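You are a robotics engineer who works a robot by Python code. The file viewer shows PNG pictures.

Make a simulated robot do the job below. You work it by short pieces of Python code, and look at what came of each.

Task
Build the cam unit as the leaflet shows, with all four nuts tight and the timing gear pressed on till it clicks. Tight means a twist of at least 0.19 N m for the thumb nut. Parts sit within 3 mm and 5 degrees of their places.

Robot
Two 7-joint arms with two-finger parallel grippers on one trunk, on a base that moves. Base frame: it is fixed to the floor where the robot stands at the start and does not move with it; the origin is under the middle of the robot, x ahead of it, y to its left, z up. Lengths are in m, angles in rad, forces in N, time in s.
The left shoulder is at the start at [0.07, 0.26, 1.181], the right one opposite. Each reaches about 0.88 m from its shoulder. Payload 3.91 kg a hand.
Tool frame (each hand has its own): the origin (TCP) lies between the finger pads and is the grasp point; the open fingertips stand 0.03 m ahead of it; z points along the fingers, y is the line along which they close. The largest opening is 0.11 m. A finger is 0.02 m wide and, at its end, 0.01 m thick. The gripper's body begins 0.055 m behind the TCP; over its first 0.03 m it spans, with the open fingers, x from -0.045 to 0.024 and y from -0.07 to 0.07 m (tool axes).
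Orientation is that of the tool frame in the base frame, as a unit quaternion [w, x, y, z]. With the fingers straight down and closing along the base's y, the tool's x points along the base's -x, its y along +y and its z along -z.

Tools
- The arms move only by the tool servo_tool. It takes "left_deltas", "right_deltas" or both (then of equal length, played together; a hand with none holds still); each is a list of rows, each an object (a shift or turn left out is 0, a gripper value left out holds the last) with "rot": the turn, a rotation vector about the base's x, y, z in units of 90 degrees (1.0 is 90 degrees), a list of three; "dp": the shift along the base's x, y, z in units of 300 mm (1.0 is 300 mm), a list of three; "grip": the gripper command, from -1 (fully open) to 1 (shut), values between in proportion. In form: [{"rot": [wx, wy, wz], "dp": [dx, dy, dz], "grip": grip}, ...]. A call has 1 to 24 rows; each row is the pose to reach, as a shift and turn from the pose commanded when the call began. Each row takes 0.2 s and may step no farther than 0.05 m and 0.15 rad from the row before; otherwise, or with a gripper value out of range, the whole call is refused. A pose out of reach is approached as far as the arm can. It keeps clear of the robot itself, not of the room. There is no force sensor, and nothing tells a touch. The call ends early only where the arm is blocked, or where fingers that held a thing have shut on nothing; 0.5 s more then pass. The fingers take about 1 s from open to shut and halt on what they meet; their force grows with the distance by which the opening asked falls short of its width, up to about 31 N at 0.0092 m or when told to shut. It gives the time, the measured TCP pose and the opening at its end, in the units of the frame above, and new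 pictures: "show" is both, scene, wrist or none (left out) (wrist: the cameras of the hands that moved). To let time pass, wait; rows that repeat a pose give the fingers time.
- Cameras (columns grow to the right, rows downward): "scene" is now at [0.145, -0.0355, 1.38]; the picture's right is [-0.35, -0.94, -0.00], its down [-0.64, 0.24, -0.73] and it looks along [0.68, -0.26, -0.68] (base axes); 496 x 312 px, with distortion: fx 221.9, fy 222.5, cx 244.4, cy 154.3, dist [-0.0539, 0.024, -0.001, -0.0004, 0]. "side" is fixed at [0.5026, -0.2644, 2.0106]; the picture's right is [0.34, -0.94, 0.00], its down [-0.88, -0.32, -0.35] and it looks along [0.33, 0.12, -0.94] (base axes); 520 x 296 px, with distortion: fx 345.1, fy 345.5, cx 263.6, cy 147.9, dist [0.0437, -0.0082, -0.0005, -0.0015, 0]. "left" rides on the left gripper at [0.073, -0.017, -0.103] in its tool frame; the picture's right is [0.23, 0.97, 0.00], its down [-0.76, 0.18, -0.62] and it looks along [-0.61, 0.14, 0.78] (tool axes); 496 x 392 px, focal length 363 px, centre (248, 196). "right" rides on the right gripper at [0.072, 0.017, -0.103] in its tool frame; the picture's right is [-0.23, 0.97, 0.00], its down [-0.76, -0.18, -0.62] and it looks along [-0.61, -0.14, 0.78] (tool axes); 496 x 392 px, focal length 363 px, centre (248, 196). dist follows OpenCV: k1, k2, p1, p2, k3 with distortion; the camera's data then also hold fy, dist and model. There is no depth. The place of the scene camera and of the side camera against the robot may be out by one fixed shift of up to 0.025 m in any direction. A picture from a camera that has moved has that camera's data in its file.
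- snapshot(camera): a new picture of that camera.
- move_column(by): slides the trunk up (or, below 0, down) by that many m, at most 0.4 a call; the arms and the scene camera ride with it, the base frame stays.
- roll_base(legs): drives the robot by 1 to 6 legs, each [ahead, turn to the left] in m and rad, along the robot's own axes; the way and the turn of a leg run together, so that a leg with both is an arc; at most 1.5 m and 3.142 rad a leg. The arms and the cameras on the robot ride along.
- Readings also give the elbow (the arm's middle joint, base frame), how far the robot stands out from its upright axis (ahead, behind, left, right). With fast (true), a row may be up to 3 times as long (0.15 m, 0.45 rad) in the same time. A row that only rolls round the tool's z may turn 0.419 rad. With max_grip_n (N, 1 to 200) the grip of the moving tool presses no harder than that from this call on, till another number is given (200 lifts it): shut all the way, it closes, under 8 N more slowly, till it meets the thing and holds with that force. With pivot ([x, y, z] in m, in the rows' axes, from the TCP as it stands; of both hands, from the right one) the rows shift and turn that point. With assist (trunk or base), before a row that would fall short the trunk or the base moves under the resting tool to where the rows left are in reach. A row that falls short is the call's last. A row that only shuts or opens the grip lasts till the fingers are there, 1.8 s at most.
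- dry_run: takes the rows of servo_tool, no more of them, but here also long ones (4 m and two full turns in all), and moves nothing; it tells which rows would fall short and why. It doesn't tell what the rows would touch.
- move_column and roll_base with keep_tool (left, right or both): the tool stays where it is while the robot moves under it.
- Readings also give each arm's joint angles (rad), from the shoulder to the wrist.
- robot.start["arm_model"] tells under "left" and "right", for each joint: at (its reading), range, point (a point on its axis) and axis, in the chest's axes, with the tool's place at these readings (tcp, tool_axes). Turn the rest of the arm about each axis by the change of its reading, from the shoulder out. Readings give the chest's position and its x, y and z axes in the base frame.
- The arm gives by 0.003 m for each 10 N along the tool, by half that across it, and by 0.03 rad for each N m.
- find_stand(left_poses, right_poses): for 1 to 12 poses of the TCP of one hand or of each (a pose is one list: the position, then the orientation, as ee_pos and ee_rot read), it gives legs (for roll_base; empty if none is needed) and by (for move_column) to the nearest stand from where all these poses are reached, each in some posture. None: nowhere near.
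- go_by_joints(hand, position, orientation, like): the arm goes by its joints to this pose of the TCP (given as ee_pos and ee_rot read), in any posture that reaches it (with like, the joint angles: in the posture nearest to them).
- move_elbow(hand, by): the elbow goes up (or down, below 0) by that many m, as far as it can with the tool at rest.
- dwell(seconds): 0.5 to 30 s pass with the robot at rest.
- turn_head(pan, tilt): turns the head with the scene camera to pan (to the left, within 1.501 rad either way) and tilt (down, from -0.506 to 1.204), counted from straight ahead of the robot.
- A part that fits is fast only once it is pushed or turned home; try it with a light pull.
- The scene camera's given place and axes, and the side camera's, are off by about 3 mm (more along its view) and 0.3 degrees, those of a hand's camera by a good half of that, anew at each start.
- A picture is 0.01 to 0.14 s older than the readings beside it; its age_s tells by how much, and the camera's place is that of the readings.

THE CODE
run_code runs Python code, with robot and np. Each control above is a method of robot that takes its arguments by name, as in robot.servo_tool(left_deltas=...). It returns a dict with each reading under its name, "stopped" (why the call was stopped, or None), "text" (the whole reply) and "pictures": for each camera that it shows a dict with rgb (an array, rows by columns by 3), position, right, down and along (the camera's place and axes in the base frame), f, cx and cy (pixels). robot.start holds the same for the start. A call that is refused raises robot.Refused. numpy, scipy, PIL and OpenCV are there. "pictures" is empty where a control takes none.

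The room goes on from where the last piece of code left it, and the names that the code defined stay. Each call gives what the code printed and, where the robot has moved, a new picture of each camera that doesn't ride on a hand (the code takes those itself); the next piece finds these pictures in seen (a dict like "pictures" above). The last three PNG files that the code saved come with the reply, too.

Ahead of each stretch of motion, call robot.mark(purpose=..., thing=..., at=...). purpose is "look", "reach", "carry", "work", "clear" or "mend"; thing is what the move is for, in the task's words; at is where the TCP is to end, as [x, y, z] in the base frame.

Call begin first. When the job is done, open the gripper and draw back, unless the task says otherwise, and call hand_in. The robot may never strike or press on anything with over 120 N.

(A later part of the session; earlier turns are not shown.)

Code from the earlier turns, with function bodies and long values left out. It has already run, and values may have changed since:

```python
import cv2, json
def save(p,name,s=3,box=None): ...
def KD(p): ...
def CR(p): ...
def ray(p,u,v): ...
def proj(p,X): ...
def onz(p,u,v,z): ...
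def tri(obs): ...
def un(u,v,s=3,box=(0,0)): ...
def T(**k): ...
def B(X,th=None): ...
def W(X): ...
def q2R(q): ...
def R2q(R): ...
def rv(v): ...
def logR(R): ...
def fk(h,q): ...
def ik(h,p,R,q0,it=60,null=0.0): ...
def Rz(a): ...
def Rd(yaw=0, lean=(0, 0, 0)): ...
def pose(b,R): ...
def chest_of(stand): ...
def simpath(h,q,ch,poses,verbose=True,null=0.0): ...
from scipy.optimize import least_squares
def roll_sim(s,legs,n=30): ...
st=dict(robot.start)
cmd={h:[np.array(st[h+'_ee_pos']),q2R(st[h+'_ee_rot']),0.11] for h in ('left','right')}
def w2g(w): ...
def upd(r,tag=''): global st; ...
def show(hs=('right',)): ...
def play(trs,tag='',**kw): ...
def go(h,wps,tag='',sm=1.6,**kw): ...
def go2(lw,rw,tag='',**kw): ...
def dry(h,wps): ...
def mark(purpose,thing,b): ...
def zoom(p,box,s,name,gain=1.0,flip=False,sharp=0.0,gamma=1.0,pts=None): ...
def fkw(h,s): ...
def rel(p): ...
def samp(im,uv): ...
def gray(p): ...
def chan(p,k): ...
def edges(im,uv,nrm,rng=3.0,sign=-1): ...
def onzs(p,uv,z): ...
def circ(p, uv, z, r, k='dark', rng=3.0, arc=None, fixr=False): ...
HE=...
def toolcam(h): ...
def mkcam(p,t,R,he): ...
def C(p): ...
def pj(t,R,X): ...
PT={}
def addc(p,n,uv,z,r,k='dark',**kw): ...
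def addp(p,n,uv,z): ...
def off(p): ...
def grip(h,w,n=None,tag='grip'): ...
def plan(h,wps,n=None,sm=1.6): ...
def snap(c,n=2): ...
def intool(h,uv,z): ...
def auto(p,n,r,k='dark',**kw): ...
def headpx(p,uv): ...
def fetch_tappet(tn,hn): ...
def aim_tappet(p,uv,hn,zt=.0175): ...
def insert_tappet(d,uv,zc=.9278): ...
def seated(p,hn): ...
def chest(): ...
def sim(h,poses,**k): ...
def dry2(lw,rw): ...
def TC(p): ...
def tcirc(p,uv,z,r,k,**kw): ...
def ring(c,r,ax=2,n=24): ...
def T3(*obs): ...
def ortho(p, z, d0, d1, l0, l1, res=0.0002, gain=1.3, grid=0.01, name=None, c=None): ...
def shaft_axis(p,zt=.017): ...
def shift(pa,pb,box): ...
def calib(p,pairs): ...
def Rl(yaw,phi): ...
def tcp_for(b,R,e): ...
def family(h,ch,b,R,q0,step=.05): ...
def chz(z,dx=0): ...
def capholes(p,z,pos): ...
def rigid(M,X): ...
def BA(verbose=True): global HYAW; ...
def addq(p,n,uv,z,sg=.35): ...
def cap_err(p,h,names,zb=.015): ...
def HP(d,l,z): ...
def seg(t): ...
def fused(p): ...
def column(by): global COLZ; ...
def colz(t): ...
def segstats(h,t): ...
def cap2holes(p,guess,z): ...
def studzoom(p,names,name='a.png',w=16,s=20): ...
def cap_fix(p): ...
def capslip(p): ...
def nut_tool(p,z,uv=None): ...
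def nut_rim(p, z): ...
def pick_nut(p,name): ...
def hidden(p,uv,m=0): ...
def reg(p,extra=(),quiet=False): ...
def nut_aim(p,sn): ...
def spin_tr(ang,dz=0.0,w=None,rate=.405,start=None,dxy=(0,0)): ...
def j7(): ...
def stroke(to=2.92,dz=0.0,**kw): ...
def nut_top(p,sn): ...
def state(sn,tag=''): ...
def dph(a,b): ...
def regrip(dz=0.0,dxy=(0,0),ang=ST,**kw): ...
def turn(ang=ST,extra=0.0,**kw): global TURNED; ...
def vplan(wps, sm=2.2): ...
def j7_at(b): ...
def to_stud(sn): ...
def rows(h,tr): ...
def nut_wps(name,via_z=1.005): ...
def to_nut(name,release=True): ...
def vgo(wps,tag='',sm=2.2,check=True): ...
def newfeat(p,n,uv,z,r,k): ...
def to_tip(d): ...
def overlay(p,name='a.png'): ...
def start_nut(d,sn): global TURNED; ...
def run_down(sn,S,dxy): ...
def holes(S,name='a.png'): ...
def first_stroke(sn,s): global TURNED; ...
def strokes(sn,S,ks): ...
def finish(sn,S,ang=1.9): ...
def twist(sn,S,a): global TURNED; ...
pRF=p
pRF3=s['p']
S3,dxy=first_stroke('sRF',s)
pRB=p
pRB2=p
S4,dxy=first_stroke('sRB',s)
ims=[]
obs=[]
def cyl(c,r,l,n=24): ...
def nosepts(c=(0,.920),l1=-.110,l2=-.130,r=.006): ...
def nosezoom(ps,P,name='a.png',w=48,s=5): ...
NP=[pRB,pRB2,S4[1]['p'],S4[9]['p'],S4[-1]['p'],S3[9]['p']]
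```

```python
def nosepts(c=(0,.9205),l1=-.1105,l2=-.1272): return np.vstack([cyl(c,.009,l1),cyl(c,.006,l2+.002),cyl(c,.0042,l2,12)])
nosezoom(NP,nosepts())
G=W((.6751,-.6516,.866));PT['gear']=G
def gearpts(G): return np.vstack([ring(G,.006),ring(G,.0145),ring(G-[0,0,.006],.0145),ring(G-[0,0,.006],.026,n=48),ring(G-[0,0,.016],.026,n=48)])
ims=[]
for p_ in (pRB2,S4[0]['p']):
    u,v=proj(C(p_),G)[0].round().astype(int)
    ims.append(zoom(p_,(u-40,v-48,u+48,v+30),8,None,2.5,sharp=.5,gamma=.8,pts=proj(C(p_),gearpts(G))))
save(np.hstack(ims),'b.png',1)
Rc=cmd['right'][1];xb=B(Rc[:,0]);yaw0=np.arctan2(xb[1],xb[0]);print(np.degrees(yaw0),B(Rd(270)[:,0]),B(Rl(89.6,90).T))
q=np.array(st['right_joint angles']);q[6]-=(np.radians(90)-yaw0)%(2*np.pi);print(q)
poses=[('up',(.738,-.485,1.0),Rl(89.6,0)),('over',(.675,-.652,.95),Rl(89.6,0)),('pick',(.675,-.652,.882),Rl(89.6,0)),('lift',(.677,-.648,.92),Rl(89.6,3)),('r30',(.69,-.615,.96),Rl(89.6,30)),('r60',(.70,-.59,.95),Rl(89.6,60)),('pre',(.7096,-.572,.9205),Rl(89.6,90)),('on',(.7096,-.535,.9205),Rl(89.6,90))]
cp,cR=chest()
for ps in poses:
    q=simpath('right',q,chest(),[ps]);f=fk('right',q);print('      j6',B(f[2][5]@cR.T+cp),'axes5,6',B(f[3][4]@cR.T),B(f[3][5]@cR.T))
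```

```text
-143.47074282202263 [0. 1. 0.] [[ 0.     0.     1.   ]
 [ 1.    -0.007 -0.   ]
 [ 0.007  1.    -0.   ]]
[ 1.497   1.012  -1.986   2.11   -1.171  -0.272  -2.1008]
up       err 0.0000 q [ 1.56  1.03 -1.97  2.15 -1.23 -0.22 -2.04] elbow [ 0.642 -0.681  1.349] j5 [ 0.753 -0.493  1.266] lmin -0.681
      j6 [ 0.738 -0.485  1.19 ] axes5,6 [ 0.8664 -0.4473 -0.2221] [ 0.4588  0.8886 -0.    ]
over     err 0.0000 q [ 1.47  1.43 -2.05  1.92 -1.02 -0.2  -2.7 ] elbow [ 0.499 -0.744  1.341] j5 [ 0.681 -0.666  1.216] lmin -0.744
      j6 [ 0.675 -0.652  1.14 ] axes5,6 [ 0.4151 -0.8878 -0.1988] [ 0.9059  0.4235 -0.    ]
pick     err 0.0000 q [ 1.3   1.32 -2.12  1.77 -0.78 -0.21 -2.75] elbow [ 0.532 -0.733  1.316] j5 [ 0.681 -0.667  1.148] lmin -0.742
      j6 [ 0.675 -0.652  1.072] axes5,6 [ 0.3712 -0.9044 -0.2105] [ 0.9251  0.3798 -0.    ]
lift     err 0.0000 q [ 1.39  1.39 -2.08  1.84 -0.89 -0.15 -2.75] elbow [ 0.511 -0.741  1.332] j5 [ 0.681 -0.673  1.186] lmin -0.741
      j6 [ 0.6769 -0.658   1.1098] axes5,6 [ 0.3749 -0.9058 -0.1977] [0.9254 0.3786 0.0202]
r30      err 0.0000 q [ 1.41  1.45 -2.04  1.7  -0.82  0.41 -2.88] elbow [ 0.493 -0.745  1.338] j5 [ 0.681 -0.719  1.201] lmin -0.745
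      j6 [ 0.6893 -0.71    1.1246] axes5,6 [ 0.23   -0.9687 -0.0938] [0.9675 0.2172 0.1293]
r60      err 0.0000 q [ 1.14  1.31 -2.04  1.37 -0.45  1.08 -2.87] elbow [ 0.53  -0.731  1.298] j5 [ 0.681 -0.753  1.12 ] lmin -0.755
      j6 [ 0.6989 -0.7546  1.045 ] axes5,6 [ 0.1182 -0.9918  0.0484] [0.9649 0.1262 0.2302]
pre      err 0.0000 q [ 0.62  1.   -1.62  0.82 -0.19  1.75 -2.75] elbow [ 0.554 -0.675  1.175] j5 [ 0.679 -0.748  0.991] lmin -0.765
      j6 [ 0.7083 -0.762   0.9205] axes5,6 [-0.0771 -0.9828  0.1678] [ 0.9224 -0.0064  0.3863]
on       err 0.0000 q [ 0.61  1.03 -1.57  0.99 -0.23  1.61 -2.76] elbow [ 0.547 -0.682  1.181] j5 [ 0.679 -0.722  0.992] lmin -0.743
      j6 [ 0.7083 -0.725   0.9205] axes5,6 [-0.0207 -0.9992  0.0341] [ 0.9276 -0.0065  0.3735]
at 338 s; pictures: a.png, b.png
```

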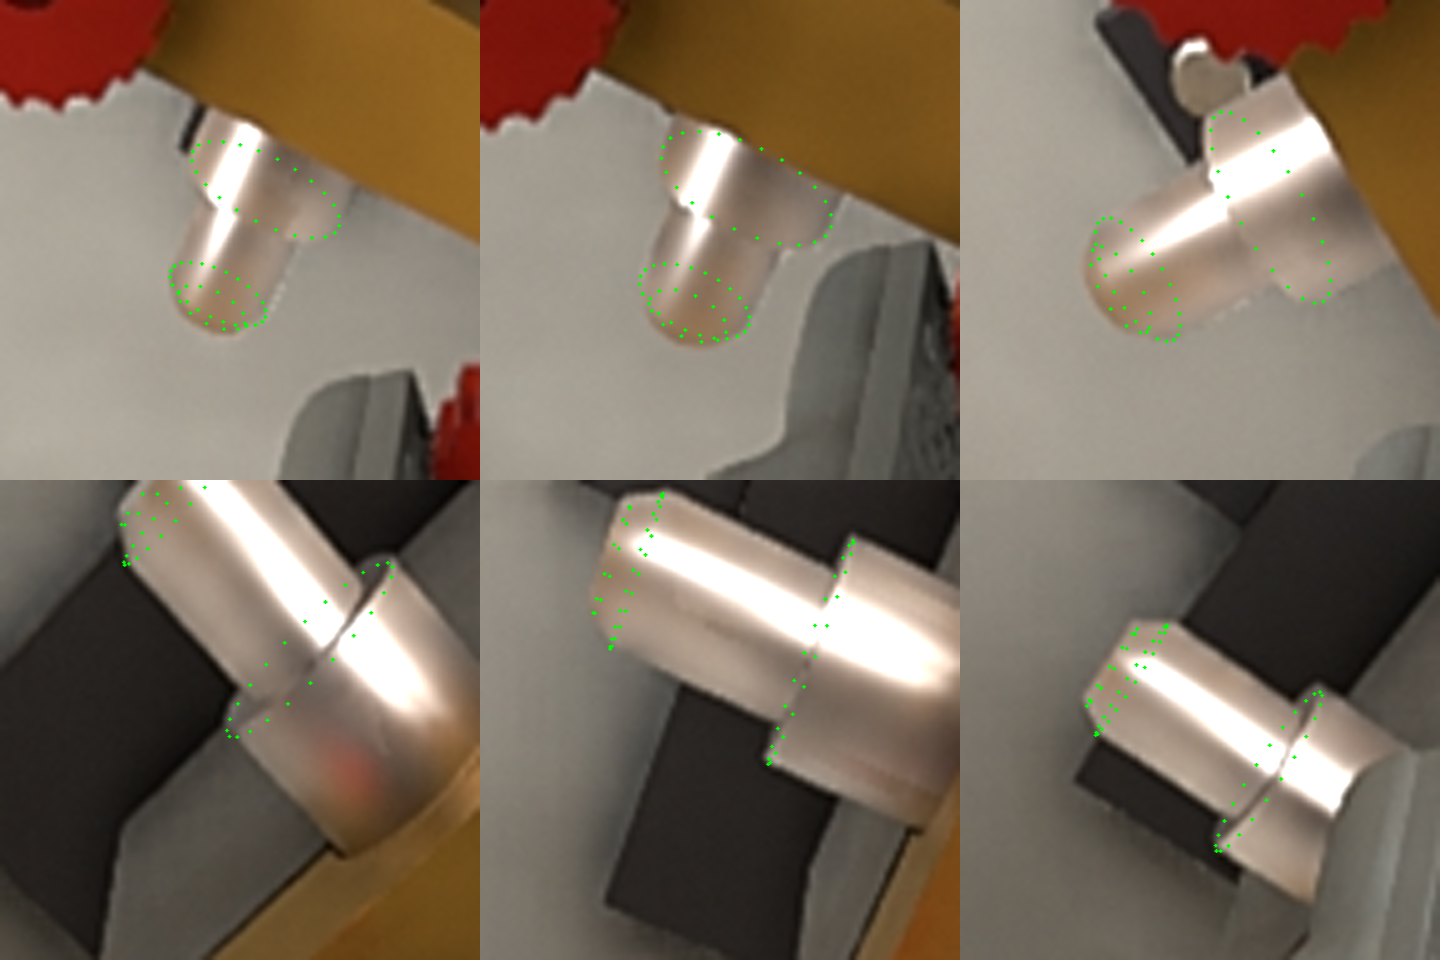

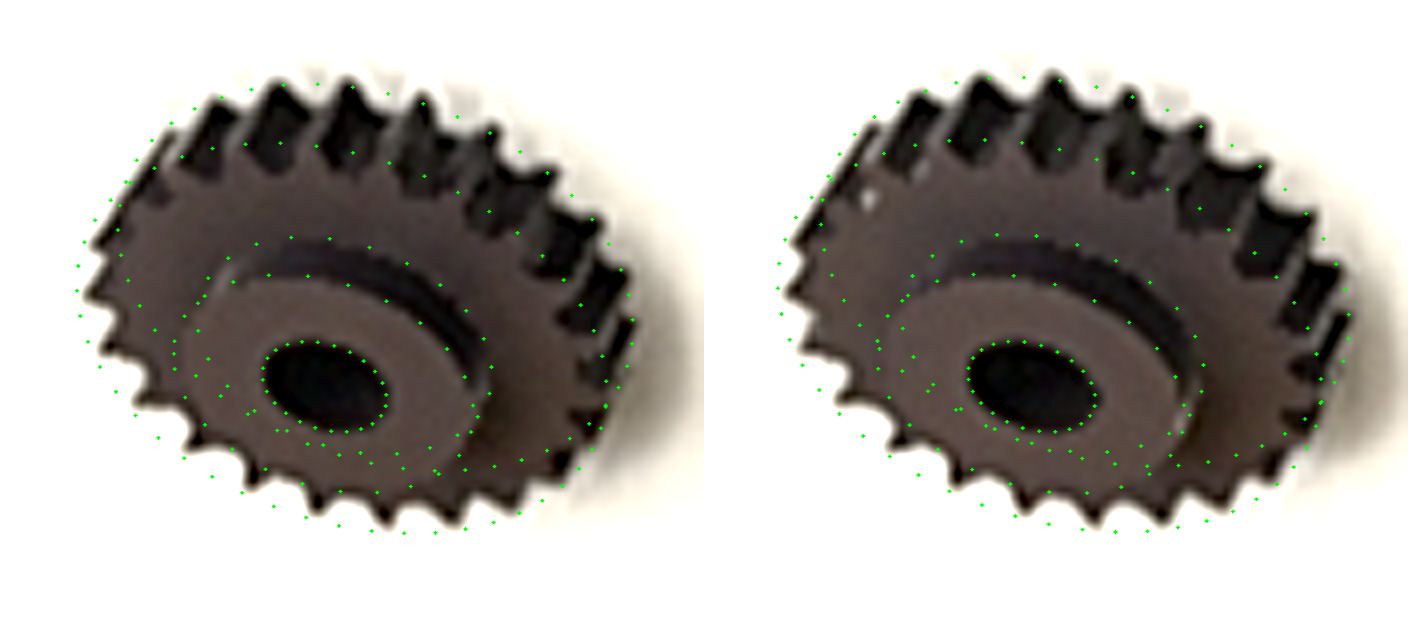

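```python
a=(np.radians(75)-yaw0)%(2*np.pi);co=B(segstats('right',st['t'])[1]);n=B(G)-co;b=B(cmd['right'][0]);m=b+.7*(n-b);print(a,co)
wps=[((b[0],b[1],1.003),.1*a,None,.02),((m[0],m[1],1.0),.7*a,.072),((n[0],n[1],.955),a,None,.025),((n[0],n[1],.918),None,None,.02)]
tr=vplan(wps+[((n[0],n[1],.880),None,None,.02)]);txt=robot.dry_run(right_deltas=rows('right',tr))['text'];print(len(tr),txt);assert txt.startswith('every')
mark('clear','thumb nut',(b[0],b[1],1.0));grip('right',.036)
mark('reach','timing gear',(n[0],n[1],.8815));vgo(wps,'pre gear')
p=snap('right',4);off(p);pg1=p
o=circ(C(p),proj(C(p),G)[0],G[2],.006,'dark',rng=5);print(o)
zoom(p,(0,0,496,290),3,'a.png',1.6,gamma=.8,pts=proj(C(p),gearpts(W(o[1]))))
```

```text
3.813033781522063 [-0.0005  0.      0.0016]
17 every row is in reach
right t 338.9 tcp [ 0.7388 -0.4851  0.9731] err mm [0.8 0.3 1. ] rot err mrad [3.9 1.5 4.1] w 0.036 
   q [1.497, 1.012, -1.986, 2.108, -1.171, -0.272, 1.984] elbow [ 0.6463 -0.6791  1.3353] chest [ 0.3483 -0.1142  1.3628]
15 every row is in reach
right t 342.2 tcp [ 0.6752 -0.6533  0.9191] err mm [-0.4 -1.7  1.1] rot err mrad [-2.5  0.9  4. ] w 0.0708 
   q [1.457, 1.382, -2.157, 1.861, -0.901, -0.204, -2.463] elbow [ 0.5183 -0.7402  1.3348] chest [ 0.3496 -0.1149  1.3612]
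tool [ 0.6749 -0.6523  0.9199] -cmd mm [-0.7088 -0.6609  1.8666] mrad [-1.2829 -0.0192  2.6625]
(array([245.2226, 113.281 ]), array([ 0.6743, -0.6523,  0.866 ]), np.float64(0.00629), 0.00013)
at 342 s; pictures: scene, side, a.png
```

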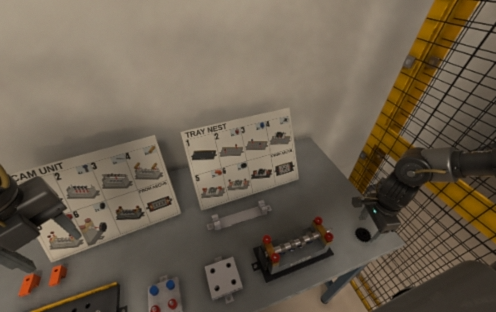

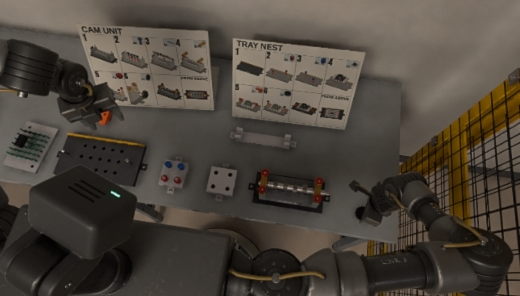

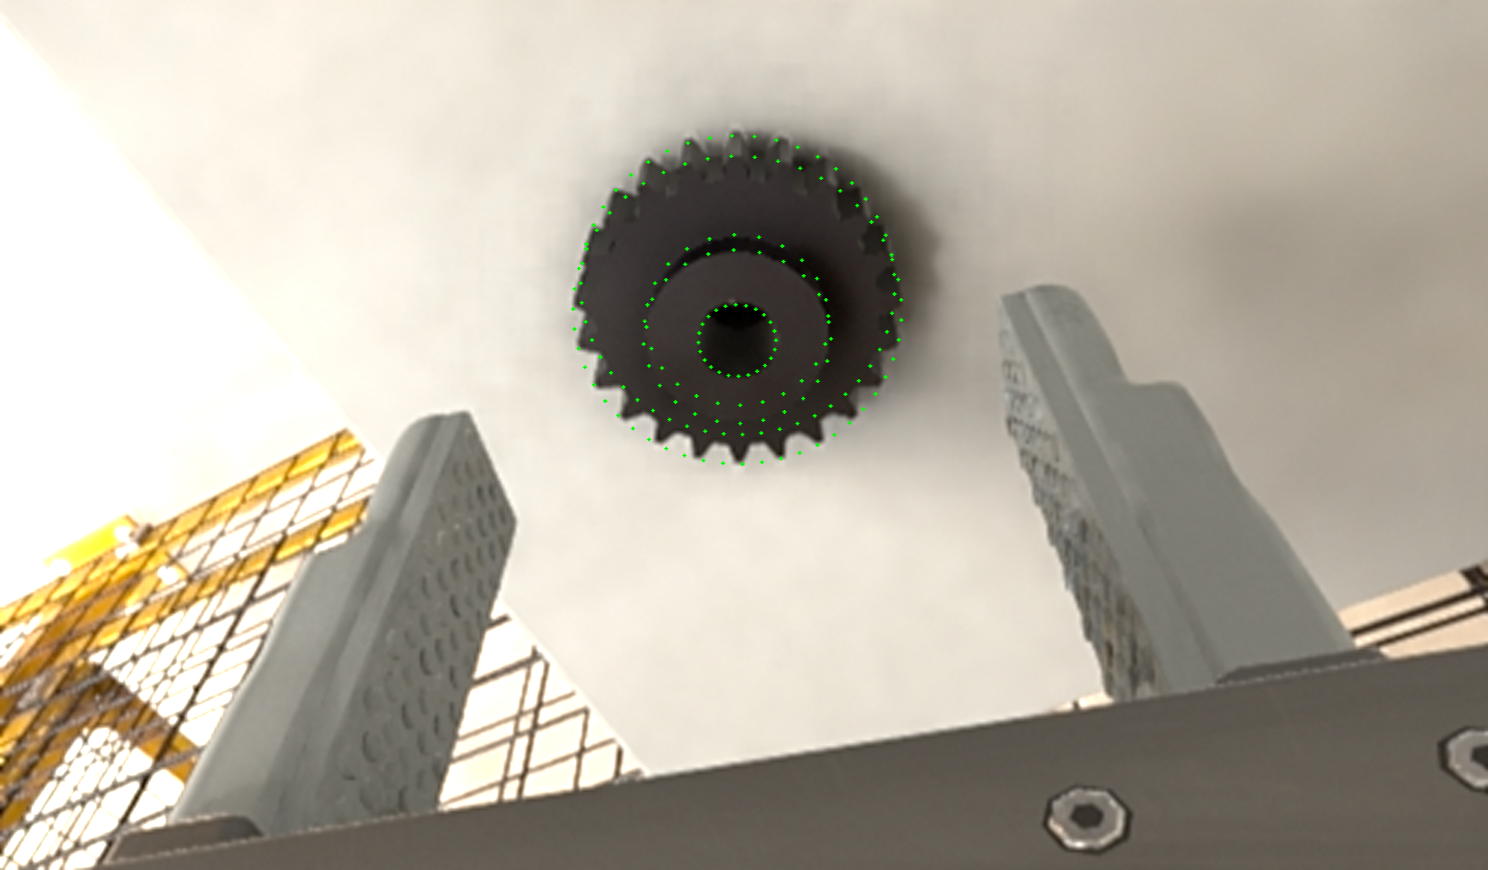

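```python
tc=toolcam('right')
for (u,v),y in (((1002/3,297/3),.0354),((467/3,412/3),-.0354),((516/3,520/3),-.0354)):
    r_=tc['along']+tc['right']*(u-.33-tc['cx'])/tc['f']+tc['down']*(v-.33-tc['cy'])/tc['f'];print(tc['position']+r_*(y-tc['position'][1])/r_[1])
print(T3(*obs,(p,o[0]),(p,o[0])))
t,R=C(p)['tool'];d=o[1]-B(t+R@[0,0,.025]);b=B(cmd['right'][0]);zc=b[2]+.8818-t[2]
go('right',[((b[0]+d[0],b[1]+d[1],zc+.012),None,.066,.013),((b[0]+d[0],b[1]+d[1],zc),None,None,.01)],'down gear')
q=snap('right',3);off(q);pg2=q;zt=C(q)['tool'][0][2]-.8663
o2=tcirc(q,proj(tc,np.array([0,0,zt]))[0],zt,.0062,'dark',rng=6);print(o2)
assert abs(o2[1][:2]).max()<.003
grip('right',0.0,200)
q=snap('right',4);off(q);pg3=q;o3=tcirc(q,o2[0],zt,.0062,'dark',rng=5);print(o3)
zoom(q,(0,0,496,290),3,'a.png',1.6,gamma=.8)
```

```text
[0.0137 0.0354 0.0207]
[ 0.0099 -0.0354  0.0285]
[-0.0086 -0.0354  0.0289]
(array([ 0.6749, -0.6519,  0.8661]), array([0.55, 0.49, 0.49, 0.65, 0.34, 0.4 , 0.63, 0.63]))
right t 343.7 tcp [ 0.6752 -0.6526  0.8815] err mm [ 0.1 -0.9  1.6] rot err mrad [-3.4 -9.   1.1] w 0.0648 
   q [1.342, 1.321, -2.178, 1.785, -0.759, -0.216, -2.485] elbow [ 0.5345 -0.7361  1.3187] chest [ 0.3495 -0.1148  1.3612]
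tool [ 0.6743 -0.6521  0.8816] -cmd mm [-0.8201 -0.4223  1.6345] mrad [-3.6664 -7.7421  1.2012]
(array([248.1384, 157.897 ]), array([-0.0002,  0.0009,  0.0153]), np.float64(0.00634), 6e-05)
right t 344.9 tcp [ 0.6739 -0.652   0.8804] err mm [-1.2 -0.4  0.5] rot err mrad [-2.8 -6.3 -0.2] w 0.0505 
   q [1.342, 1.321, -2.176, 1.789, -0.759, -0.218, -2.484] elbow [ 0.5345 -0.7361  1.3187] chest [ 0.3495 -0.1148  1.3612]
tool [ 0.6742 -0.6515  0.8813] -cmd mm [-0.9624  0.1663  1.4091] mrad [-2.4736 -7.6994  0.6894]
(array([246.2119, 160.3279]), array([-0.0011, -0.0001,  0.0153]), np.float64(0.0064), 7e-05)
at 345 s; pictures: scene, side, a.png
```

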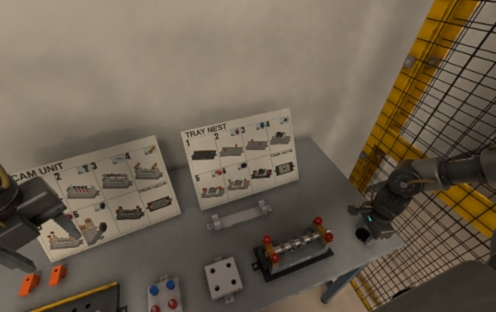

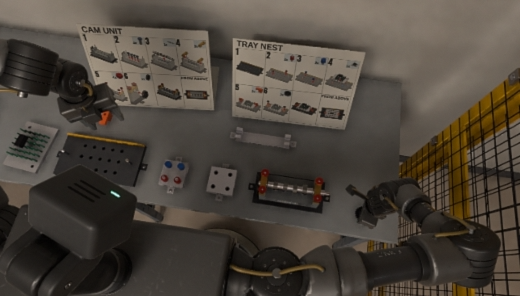

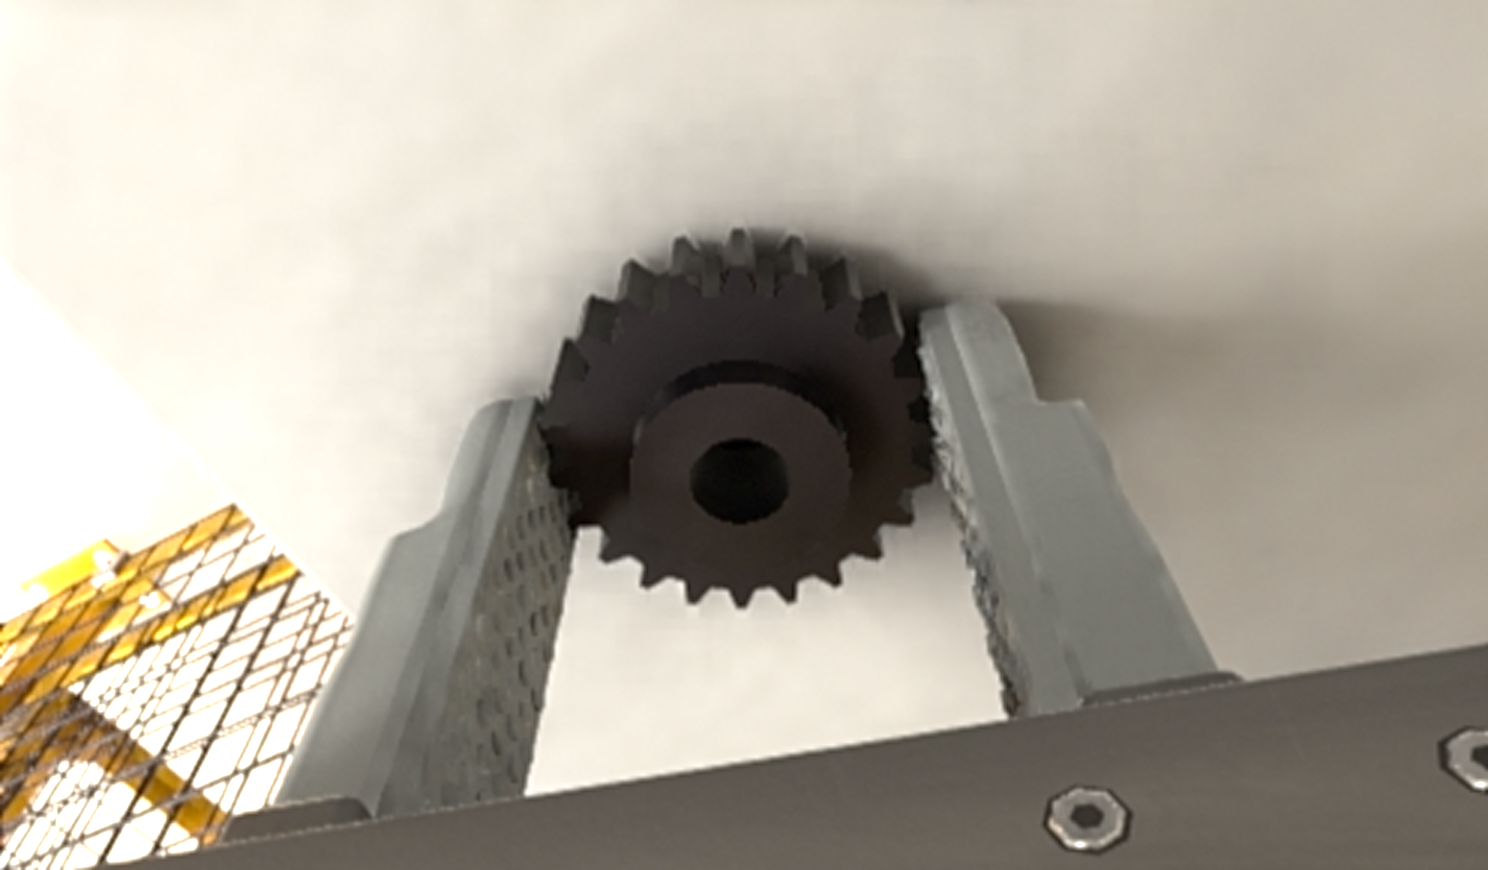

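```python
print(B(HP(0,-.1272,.9206)),B(HP(0,-.1105,.9206)),B(HP(0,0,.92)))
RP=Rl(89.58,90)
def Rg(phi): return Rl(89.58,phi)@Rz(np.radians(14.6)*(1-(phi/90)**2))
print(np.degrees(np.linalg.norm(logR(Rg(0)@cmd['right'][1].T))))
b=B(cmd['right'][0])
wps=[((b[0],b[1],.905),None,None,.012),((.686,-.625,.932),Rg(28),None,.02),((.70,-.592,.934),Rg(62),None,.02),((.7097,-.573,.929),RP,None,.02)]
tr=plan('right',wps+[((.7099,-.56,.9205),None,None,.02),((.710,-.515,.9205),None,None,.03)]);print(len(tr))
txt=robot.dry_run(right_deltas=rows('right',tr if len(tr)<=24 else [tr[int(i)] for i in np.linspace(0,len(tr)-1,24).round()]))['text'];print(txt);assert txt.startswith('every')
mark('carry','timing gear',(.7097,-.54,.9205))
go('right',wps,'carry gear',sm=2.2)
p=snap('right',4);off(p);pg4=p;o4=tcirc(p,o3[0],zt,.0062,'dark',rng=5);print(o4)
overlay(p,'a.png')
s_=snap('scene',4);zoom(s_,(290,130,496,312),6,'b.png',1.8,sharp=.5)
s2_=snap('side',4);zoom(s2_,(280,130,520,296),6,'c.png',1.8,sharp=.5)
```

```text
[ 0.7096 -0.5242  0.9206] [ 0.7097 -0.5075  0.9206] [ 0.7105 -0.397   0.92  ]
0.23709258972026087
18
every row is in reach
right t 348.6 tcp [ 0.7093 -0.5735  0.9302] err mm [-0.4 -0.5  1.2] rot err mrad [ 2.  -0.2 -7.4] w 0.0505 
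   q [0.599, 1.047, -1.571, 0.892, -0.113, 1.717, -2.656] elbow [ 0.5445 -0.688   1.1829] chest [ 0.3495 -0.1149  1.3612]
tool [ 0.709  -0.5731  0.9305] -cmd mm [-0.6901 -0.0754  1.4527] mrad [ 1.8629 -0.6664 -6.6782]
(array([246.086 , 161.4459]), array([-0.0016, -0.0002,  0.0153]), np.float64(0.0059), 0.00015)
at 349 s; pictures: scene, side, a.png, b.png, c.png
```

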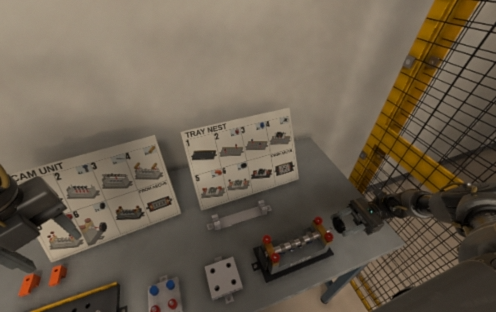

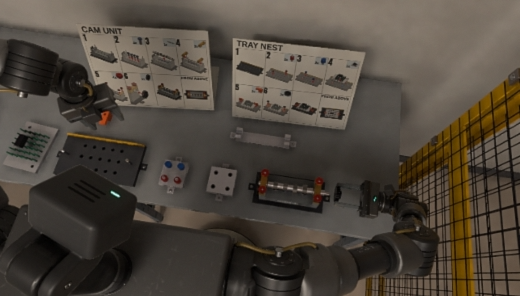

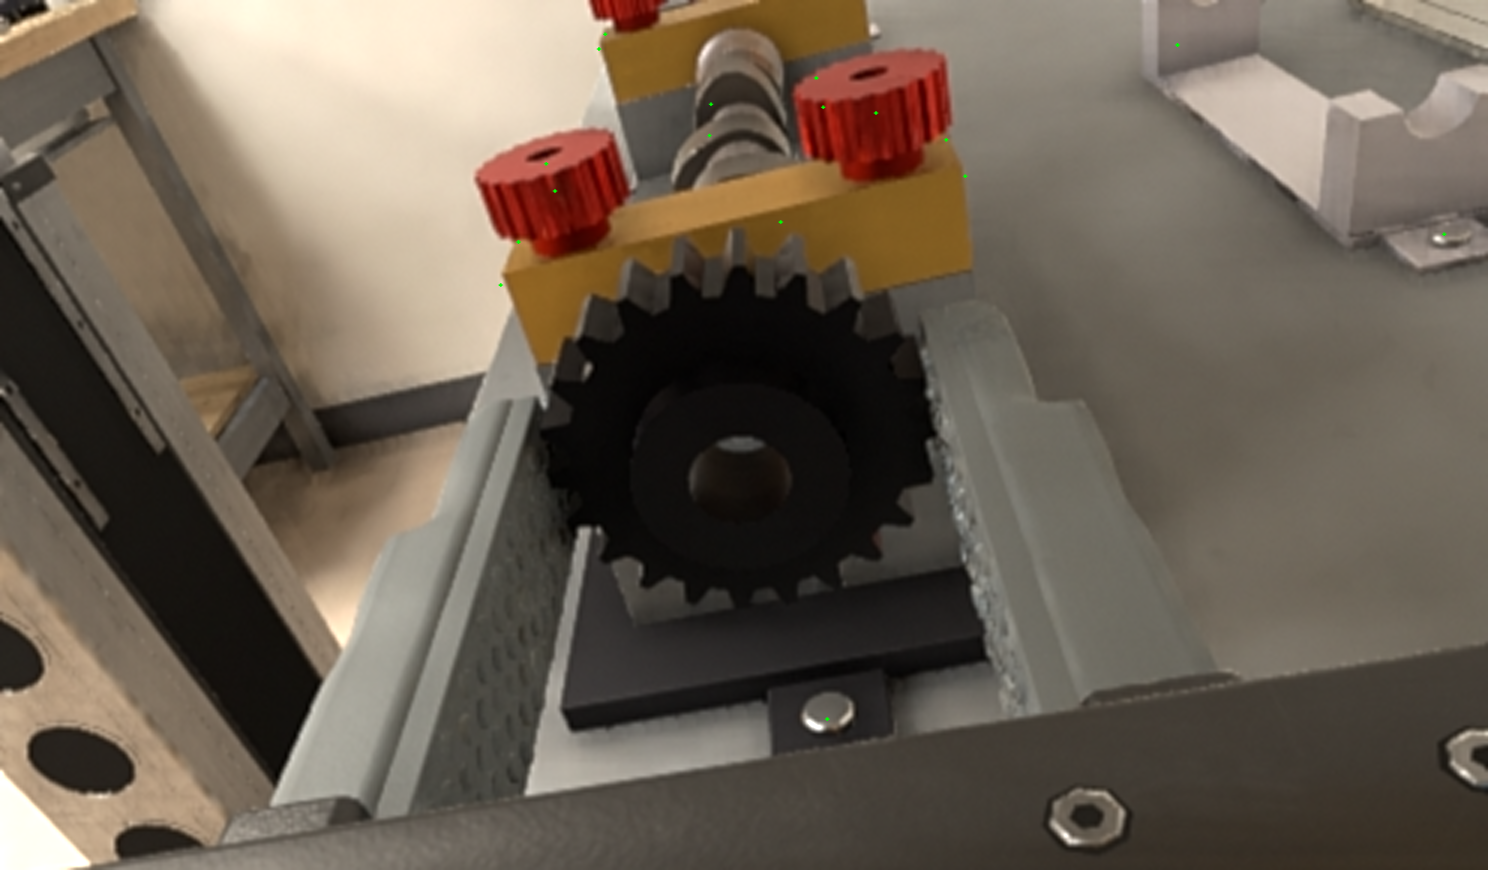

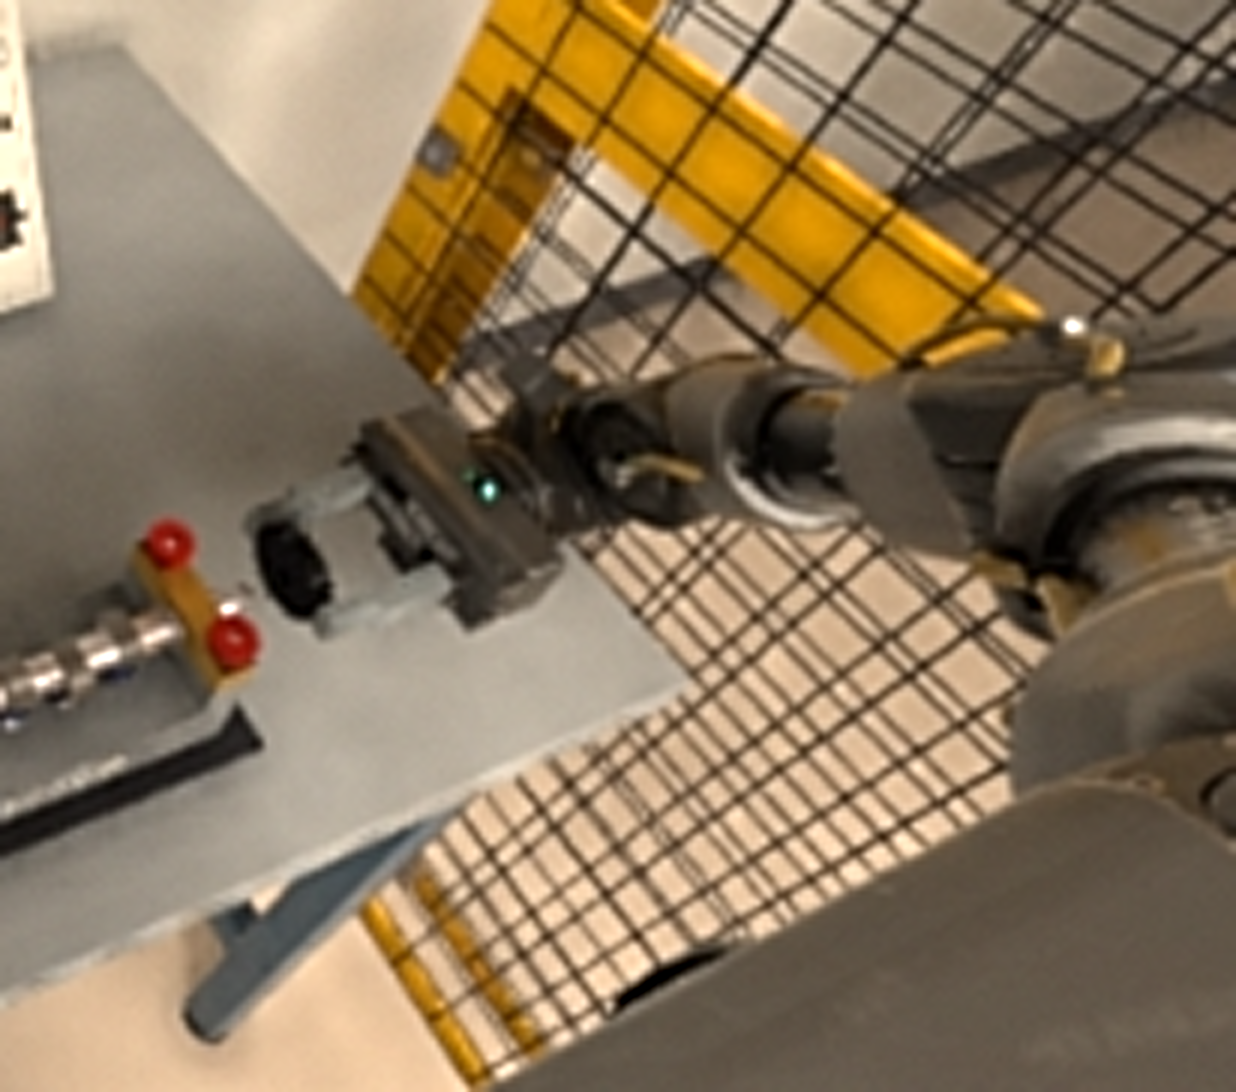

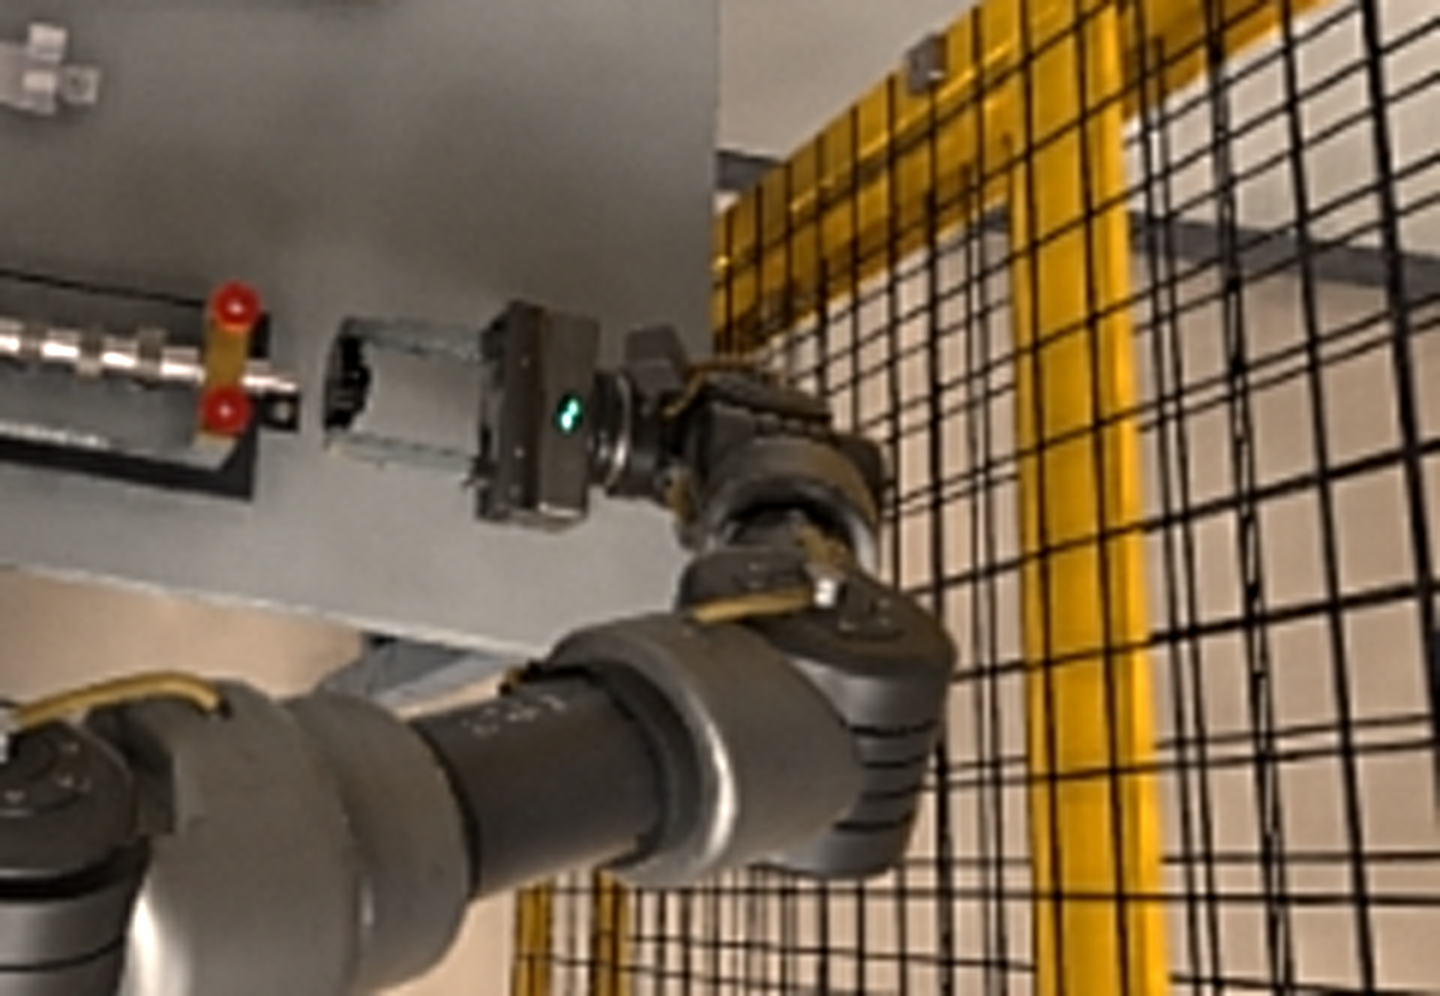

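```python
zoom(pg4,(150,0,340,130),8,'a.png',1.5,sharp=.5)
X=PT['xRF'];ob=[]
for p_ in (pRB,pRB2,S4[8]['p'],S4[9]['p'],S4[-1]['p']):
    p_.pop('ba',None);o_=circ(C(p_),proj(C(p_),X)[0],X[2],.0031,'-R',rng=4);ob.append((p_,o_[0]))
print(T3(*ob));print(T3(*ob,(pg4,(544/3-.33,154/3-.33))))
```

```text
(array([ 0.682 , -0.4847,  0.9547]), array([0.35, 0.32, 0.08, 0.2 , 0.15]))
(array([ 0.6821, -0.4846,  0.955 ]), array([0.3 , 0.38, 0.19, 0.09, 0.27, 0.24]))
at 349 s; pictures: a.png
```

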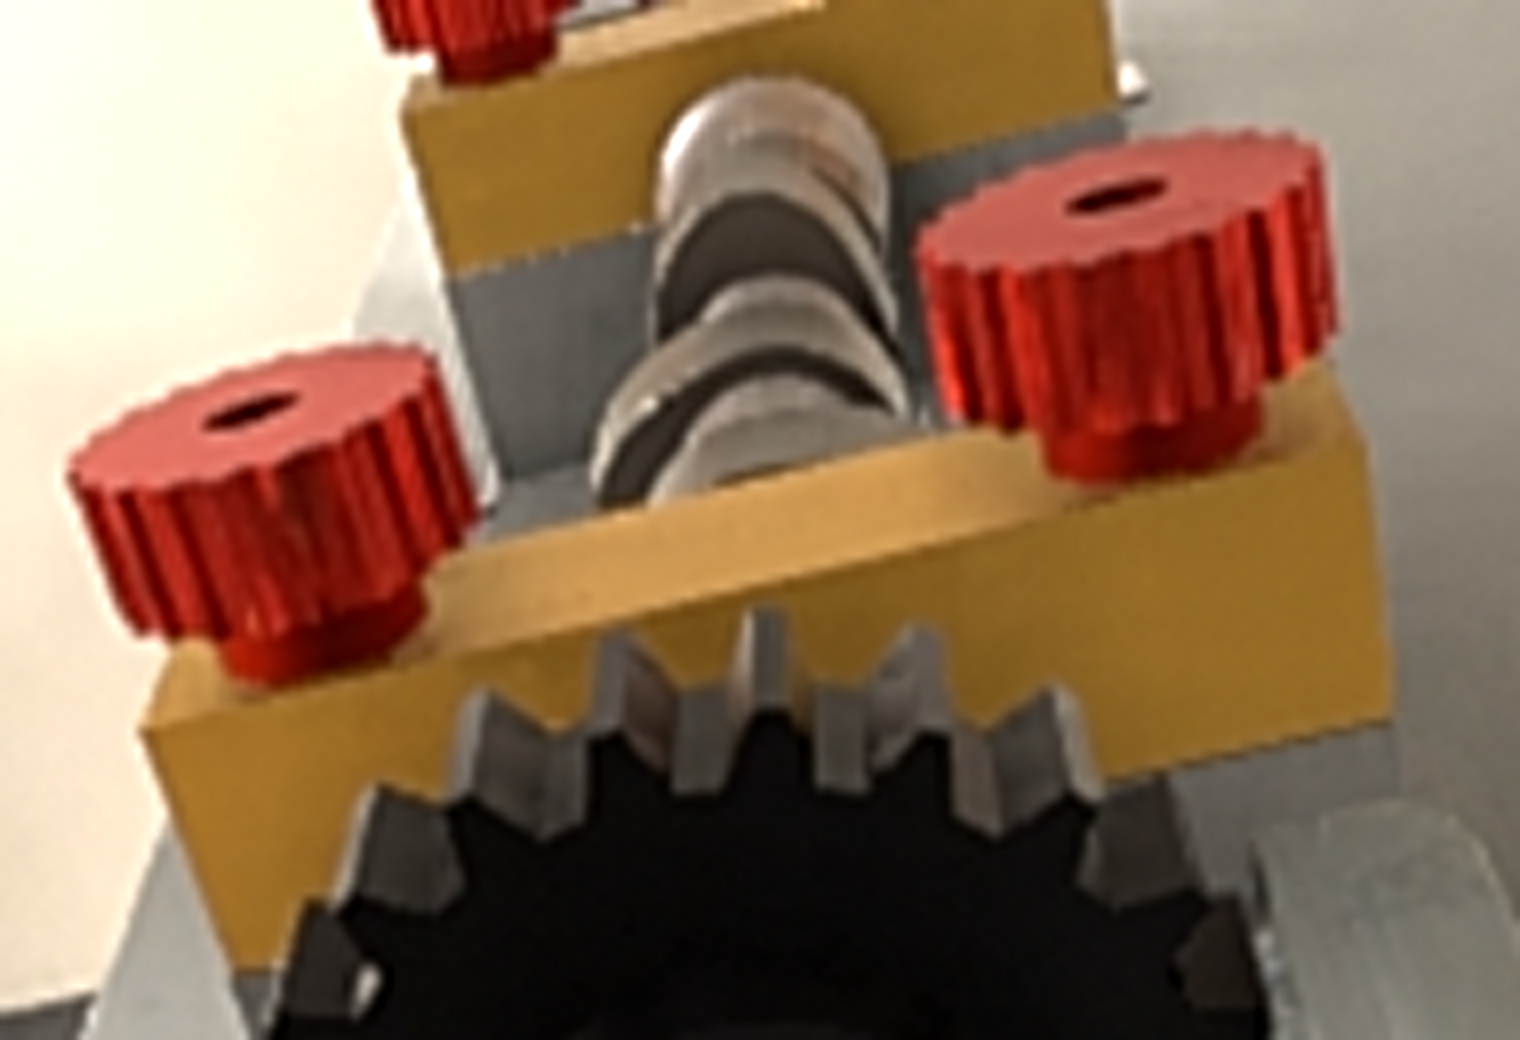

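```python
def U(x,y,box=(150,0),s=8): return np.array([box[0]+(x+.5)/s-.5,box[1]+(y+.5)/s-.5])
def dirv(c,uv): return c['along']+c['right']*(uv[0]-c['cx'])/c['f']+c['down']*(uv[1]-c['cy'])/c['f']
AX=HP(0,1,0)-HP(0,0,0)
def onl(p,uv,l):
    c=C(p);r=dirv(c,uv);return B(c['position']+r*((HP(0,l,0)-c['position'])@AX)/(r@AX))
for nm,xy,l in (('F top',(143,733),-.098),('B top',(1366,436),-.098),('F bot',(236,975),-.098),('B bot',(1393,722),-.098),('LF top',(402,115),.078),('LF bot',(447,279),.078),('LB bot',(1122,109),.078),('holeF',(252,412),-.088),('holeB',(1117,195),-.088),('jtop',(772,75),.078)):
    print(nm,onl(pg4,U(*xy),l))
# nose silhouettes -> axis
def sil(c,ax,r,ls):
    out=[]
    for l in ls:
        X=HP(ax[0],l,ax[1]);v=c['position']-X;v-=AX*(v@AX);D=np.linalg.norm(v);v/=D;w=np.cross(AX,v)
        for sg in(1,-1):
            n=v*r/D+sg*w*np.sqrt(1-(r/D)**2);out.append((X+r*n,n,sg))
    return out
planes=[]
for p_ in (pRB,pRB2,S4[1]['p'],S4[3]['p'],S4[9]['p'],S4[10]['p'],S4[-1]['p'],S3[9]['p'],S3[10]['p'],S3[11]['p'],S3[12]['p']):
    p_.pop('ba',None);c=C(p_);rs={1:[],-1:[]}
    for X,n,sg in sil(c,(0,.9207),.006,np.linspace(-.114,-.122,9)):
        uv=proj(c,X);nn=proj(c,X+.0005*n)-uv;nn/=np.linalg.norm(nn)
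        if uv[0,1]<4: continue
        e,g=edges(chan(p_,'R'),uv,nn,3,0);r=dirv(c,e[0]);r=B(r-AX*(r@AX));rs[sg].append(np.arctan2(r[0],-r[2]))
    a_=(np.median(rs[1])+np.median(rs[-1]))/2;cb=B(c['position']-AX*((c['position']-HP(0,-.12,0))@AX));planes.append((cb[0],cb[2],a_));print(np.round([np.degrees(a_),cb[0]+np.tan(a_)*(cb[2]-.921),abs(np.median(rs[1])-np.median(rs[-1]))*(cb[2]-.921)/np.cos(a_)],4))
P_=np.array(planes);s=least_squares(lambda x:P_[:,0]+np.tan(P_[:,2])*(P_[:,1]-x[1])-x[0],[.71,.92]);print(s.x,s.fun.round(4))
def gtool(e=(-.0011,-.0001,.015),h=.006,H=.018,R=.0252):
    e=np.array(e);return np.vstack([ring(e,.0063),ring(e,.014),ring(e+[0,0,h],.014),ring(e+[0,0,h],R,n=96),ring(e+[0,0,H],R,n=96),ring(e+[0,0,H],.0063)])
save(np.hstack([zoom(p_,(175,65,320,210),6,None,2.2,sharp=.5,gamma=.7,pts=proj(tc,gtool())) for p_ in (pg3,pg4)]),'a.png',1)
```

```text
F top [ 0.6709 -0.4947  0.9403]
B top [ 0.7496 -0.4953  0.9409]
F bot [ 0.6709 -0.4947  0.9228]
B bot [ 0.7493 -0.4953  0.9225]
LF top [ 0.6721 -0.3187  0.9401]
LF bot [ 0.6719 -0.3187  0.9224]
LB bot [ 0.7507 -0.3193  0.9223]
holeF [ 0.6822 -0.4848  0.9552]
holeB [ 0.7377 -0.4852  0.9553]
jtop [ 0.7134 -0.319   0.9346]
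[2.4348 0.7102 0.0104]
[2.8527 0.7093 0.0116]
[14.2252  0.7095  0.0108]
[13.3853  0.709   0.0117]
[8.7939 0.7093 0.0122]
[11.2404  0.7094  0.0122]
[14.503   0.7092  0.0122]
[29.3124  0.709   0.0123]
[30.8514  0.7089  0.0123]
[31.9626  0.7091  0.0122]
[32.8408  0.7091  0.012 ]
[0.7096 0.92  ] [ 0.0006 -0.0002  0.0002 -0.0004 -0.0001  0.     -0.0002 -0.     -0.0001  0.0001  0.0002]
at 349 s; pictures: a.png
```

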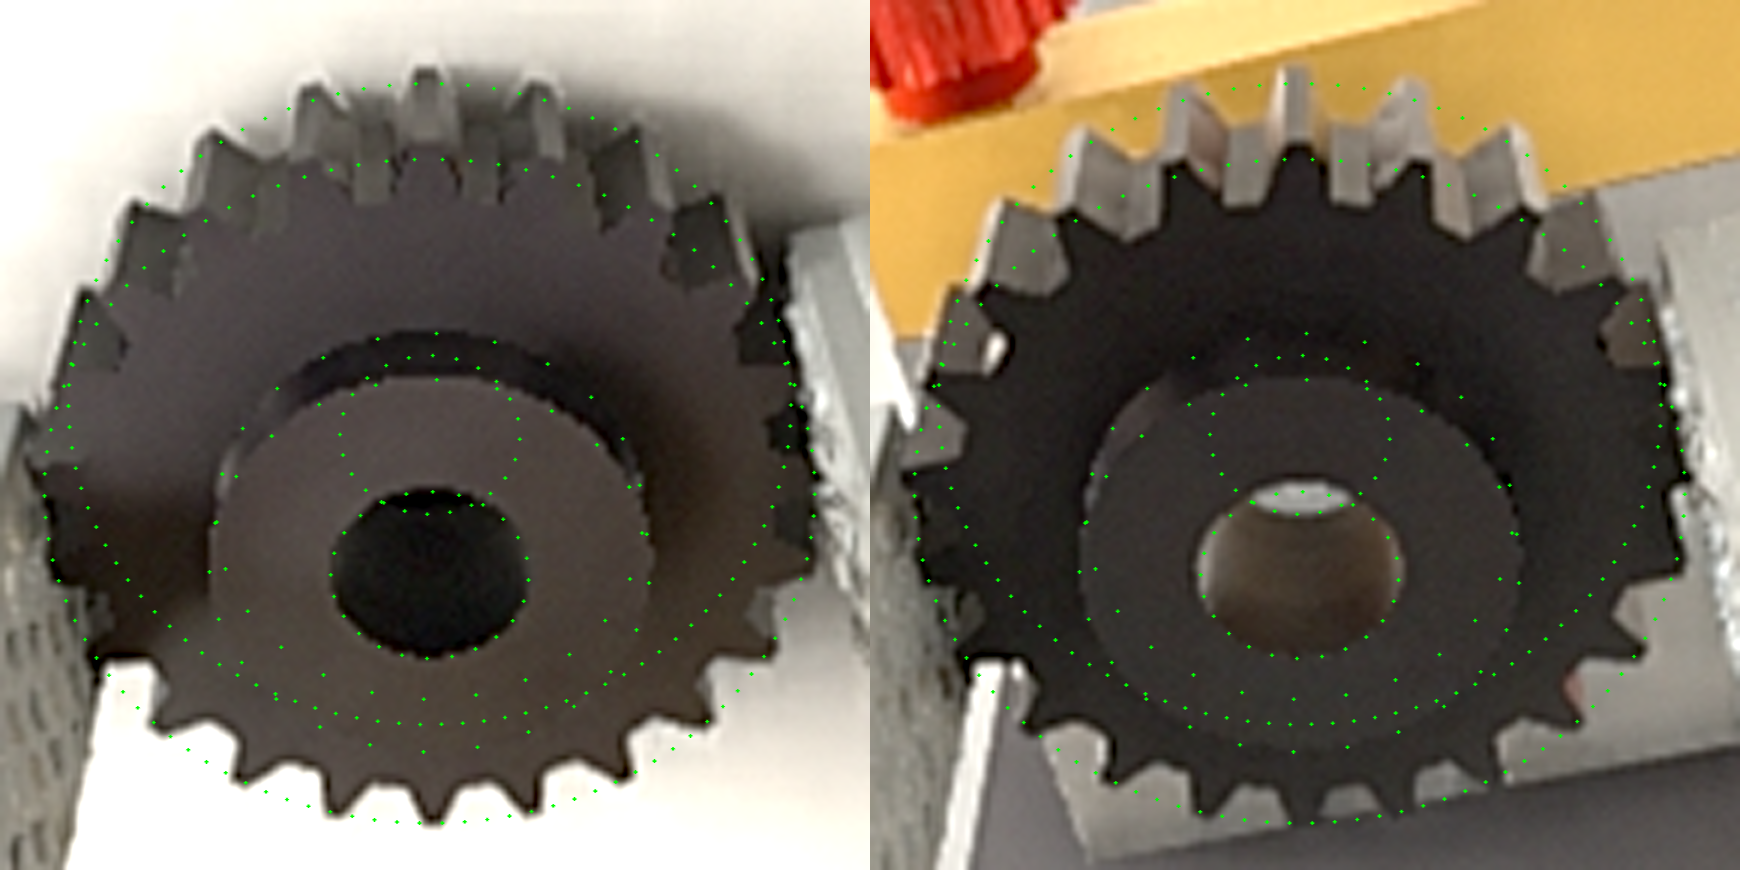

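```python
def holeuv(p,uv):
    im=chan(p,'R')
    for it in range(4):
        g=np.stack(np.meshgrid(np.arange(-10,10.1,.25),np.arange(-4,4.1,.25)),-1);g=g@np.array([[.97,-.235],[.235,.97]])+uv
        v=samp(np.ascontiguousarray(im),g);bg=np.percentile(v,70);w=np.clip((.85*bg-v)/(.35*bg),0,1);uv=(g*w[...,None]).sum((0,1))/w.sum()
    return uv
HF=W(onl(pg4,holeuv(pg4,U(252,412)),-.088));HB=W(onl(pg4,holeuv(pg4,U(1117,195)),-.088));print(B(HF),B(HB))
GE=np.array([-.0007,-.0001,.0323]);ZAX=.9217;SH=HP(.0001,-.1105,ZAX)
def gshift(p):
    a=chan(pg4,'R')[138:180,222:270];b=chan(p,'R')[138:180,222:270]
    o=tcirc(p,o3[0],.0143,.014,'R',rng=2,arc=None);return o[1]*1e3,o[2]
def gstate(tag=''):
    p=snap('right',4);p['camonly']=True;c=C(p);t0,R=c['tool'];uv=[holeuv(p,proj(c,X)[0]) for X in(HF,HB)];e=HE['right']
    s=least_squares(lambda x:np.r_[np.ravel([(pj(t0+x+R@e[0],R@e[1],X)-u)/.15 for X,u in zip((HF,HB),uv)]),x/.0007],np.zeros(3),x_scale=1e-3)
    t=t0+s.x;p['ba']=(t,R);d=B(SH-(t+R@GE));p['gap']=d
    print(tag,'tcp',B(t),'vis corr',(B(s.x)*1e3).round(1),'tcp-cmd',(B(t0-cmd['right'][0])*1e3).round(1),'rot',(B(logR(R@RP.T))*1e3).round(1),'shoulder-gear mm',(d*1e3).round(1),'w',st['right_width']);return p
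t,R=C(pg4)['tool'];d=B(SH-AX*.021-(t+R@GE));b=B(cmd['right'][0])+d;print(d*1e3)
go('right',[((b[0],b[1]-.004,b[2]),None,None,.008),(b,None,None,.004)],'to nose')
pg5=gstate('near')
def gview(p,name='a.png'):
    pts=proj(C(p),np.array([HF,HB]));zoom(p,(90,0,410,250),4,name,1.8,gamma=.75,sharp=.3,pts=pts)
gview(pg5)
```

```text
[ 0.6821 -0.4848  0.9552] [ 0.7376 -0.4852  0.9552]
[ 0.2661 12.28   -8.1131]
right t 350.0 tcp [ 0.71   -0.5602  0.9233] err mm [0.  0.5 2.4] rot err mrad [ 0.  -0.  -5.5] w 0.0505 
   q [0.588, 1.035, -1.564, 0.913, -0.11, 1.684, -2.656] elbow [ 0.5443 -0.6824  1.1806] chest [ 0.3496 -0.1148  1.3612]
near tcp [ 0.7096 -0.5606  0.9232] vis corr [ 0.7 -0.2  0.2] tcp-cmd [-1.   0.3  2.2] rot [ 0.4  0.4 -5.9] shoulder-gear mm [-0.2 20.8 -0.8] w 0.0505
at 350 s; pictures: scene, side, a.png
```

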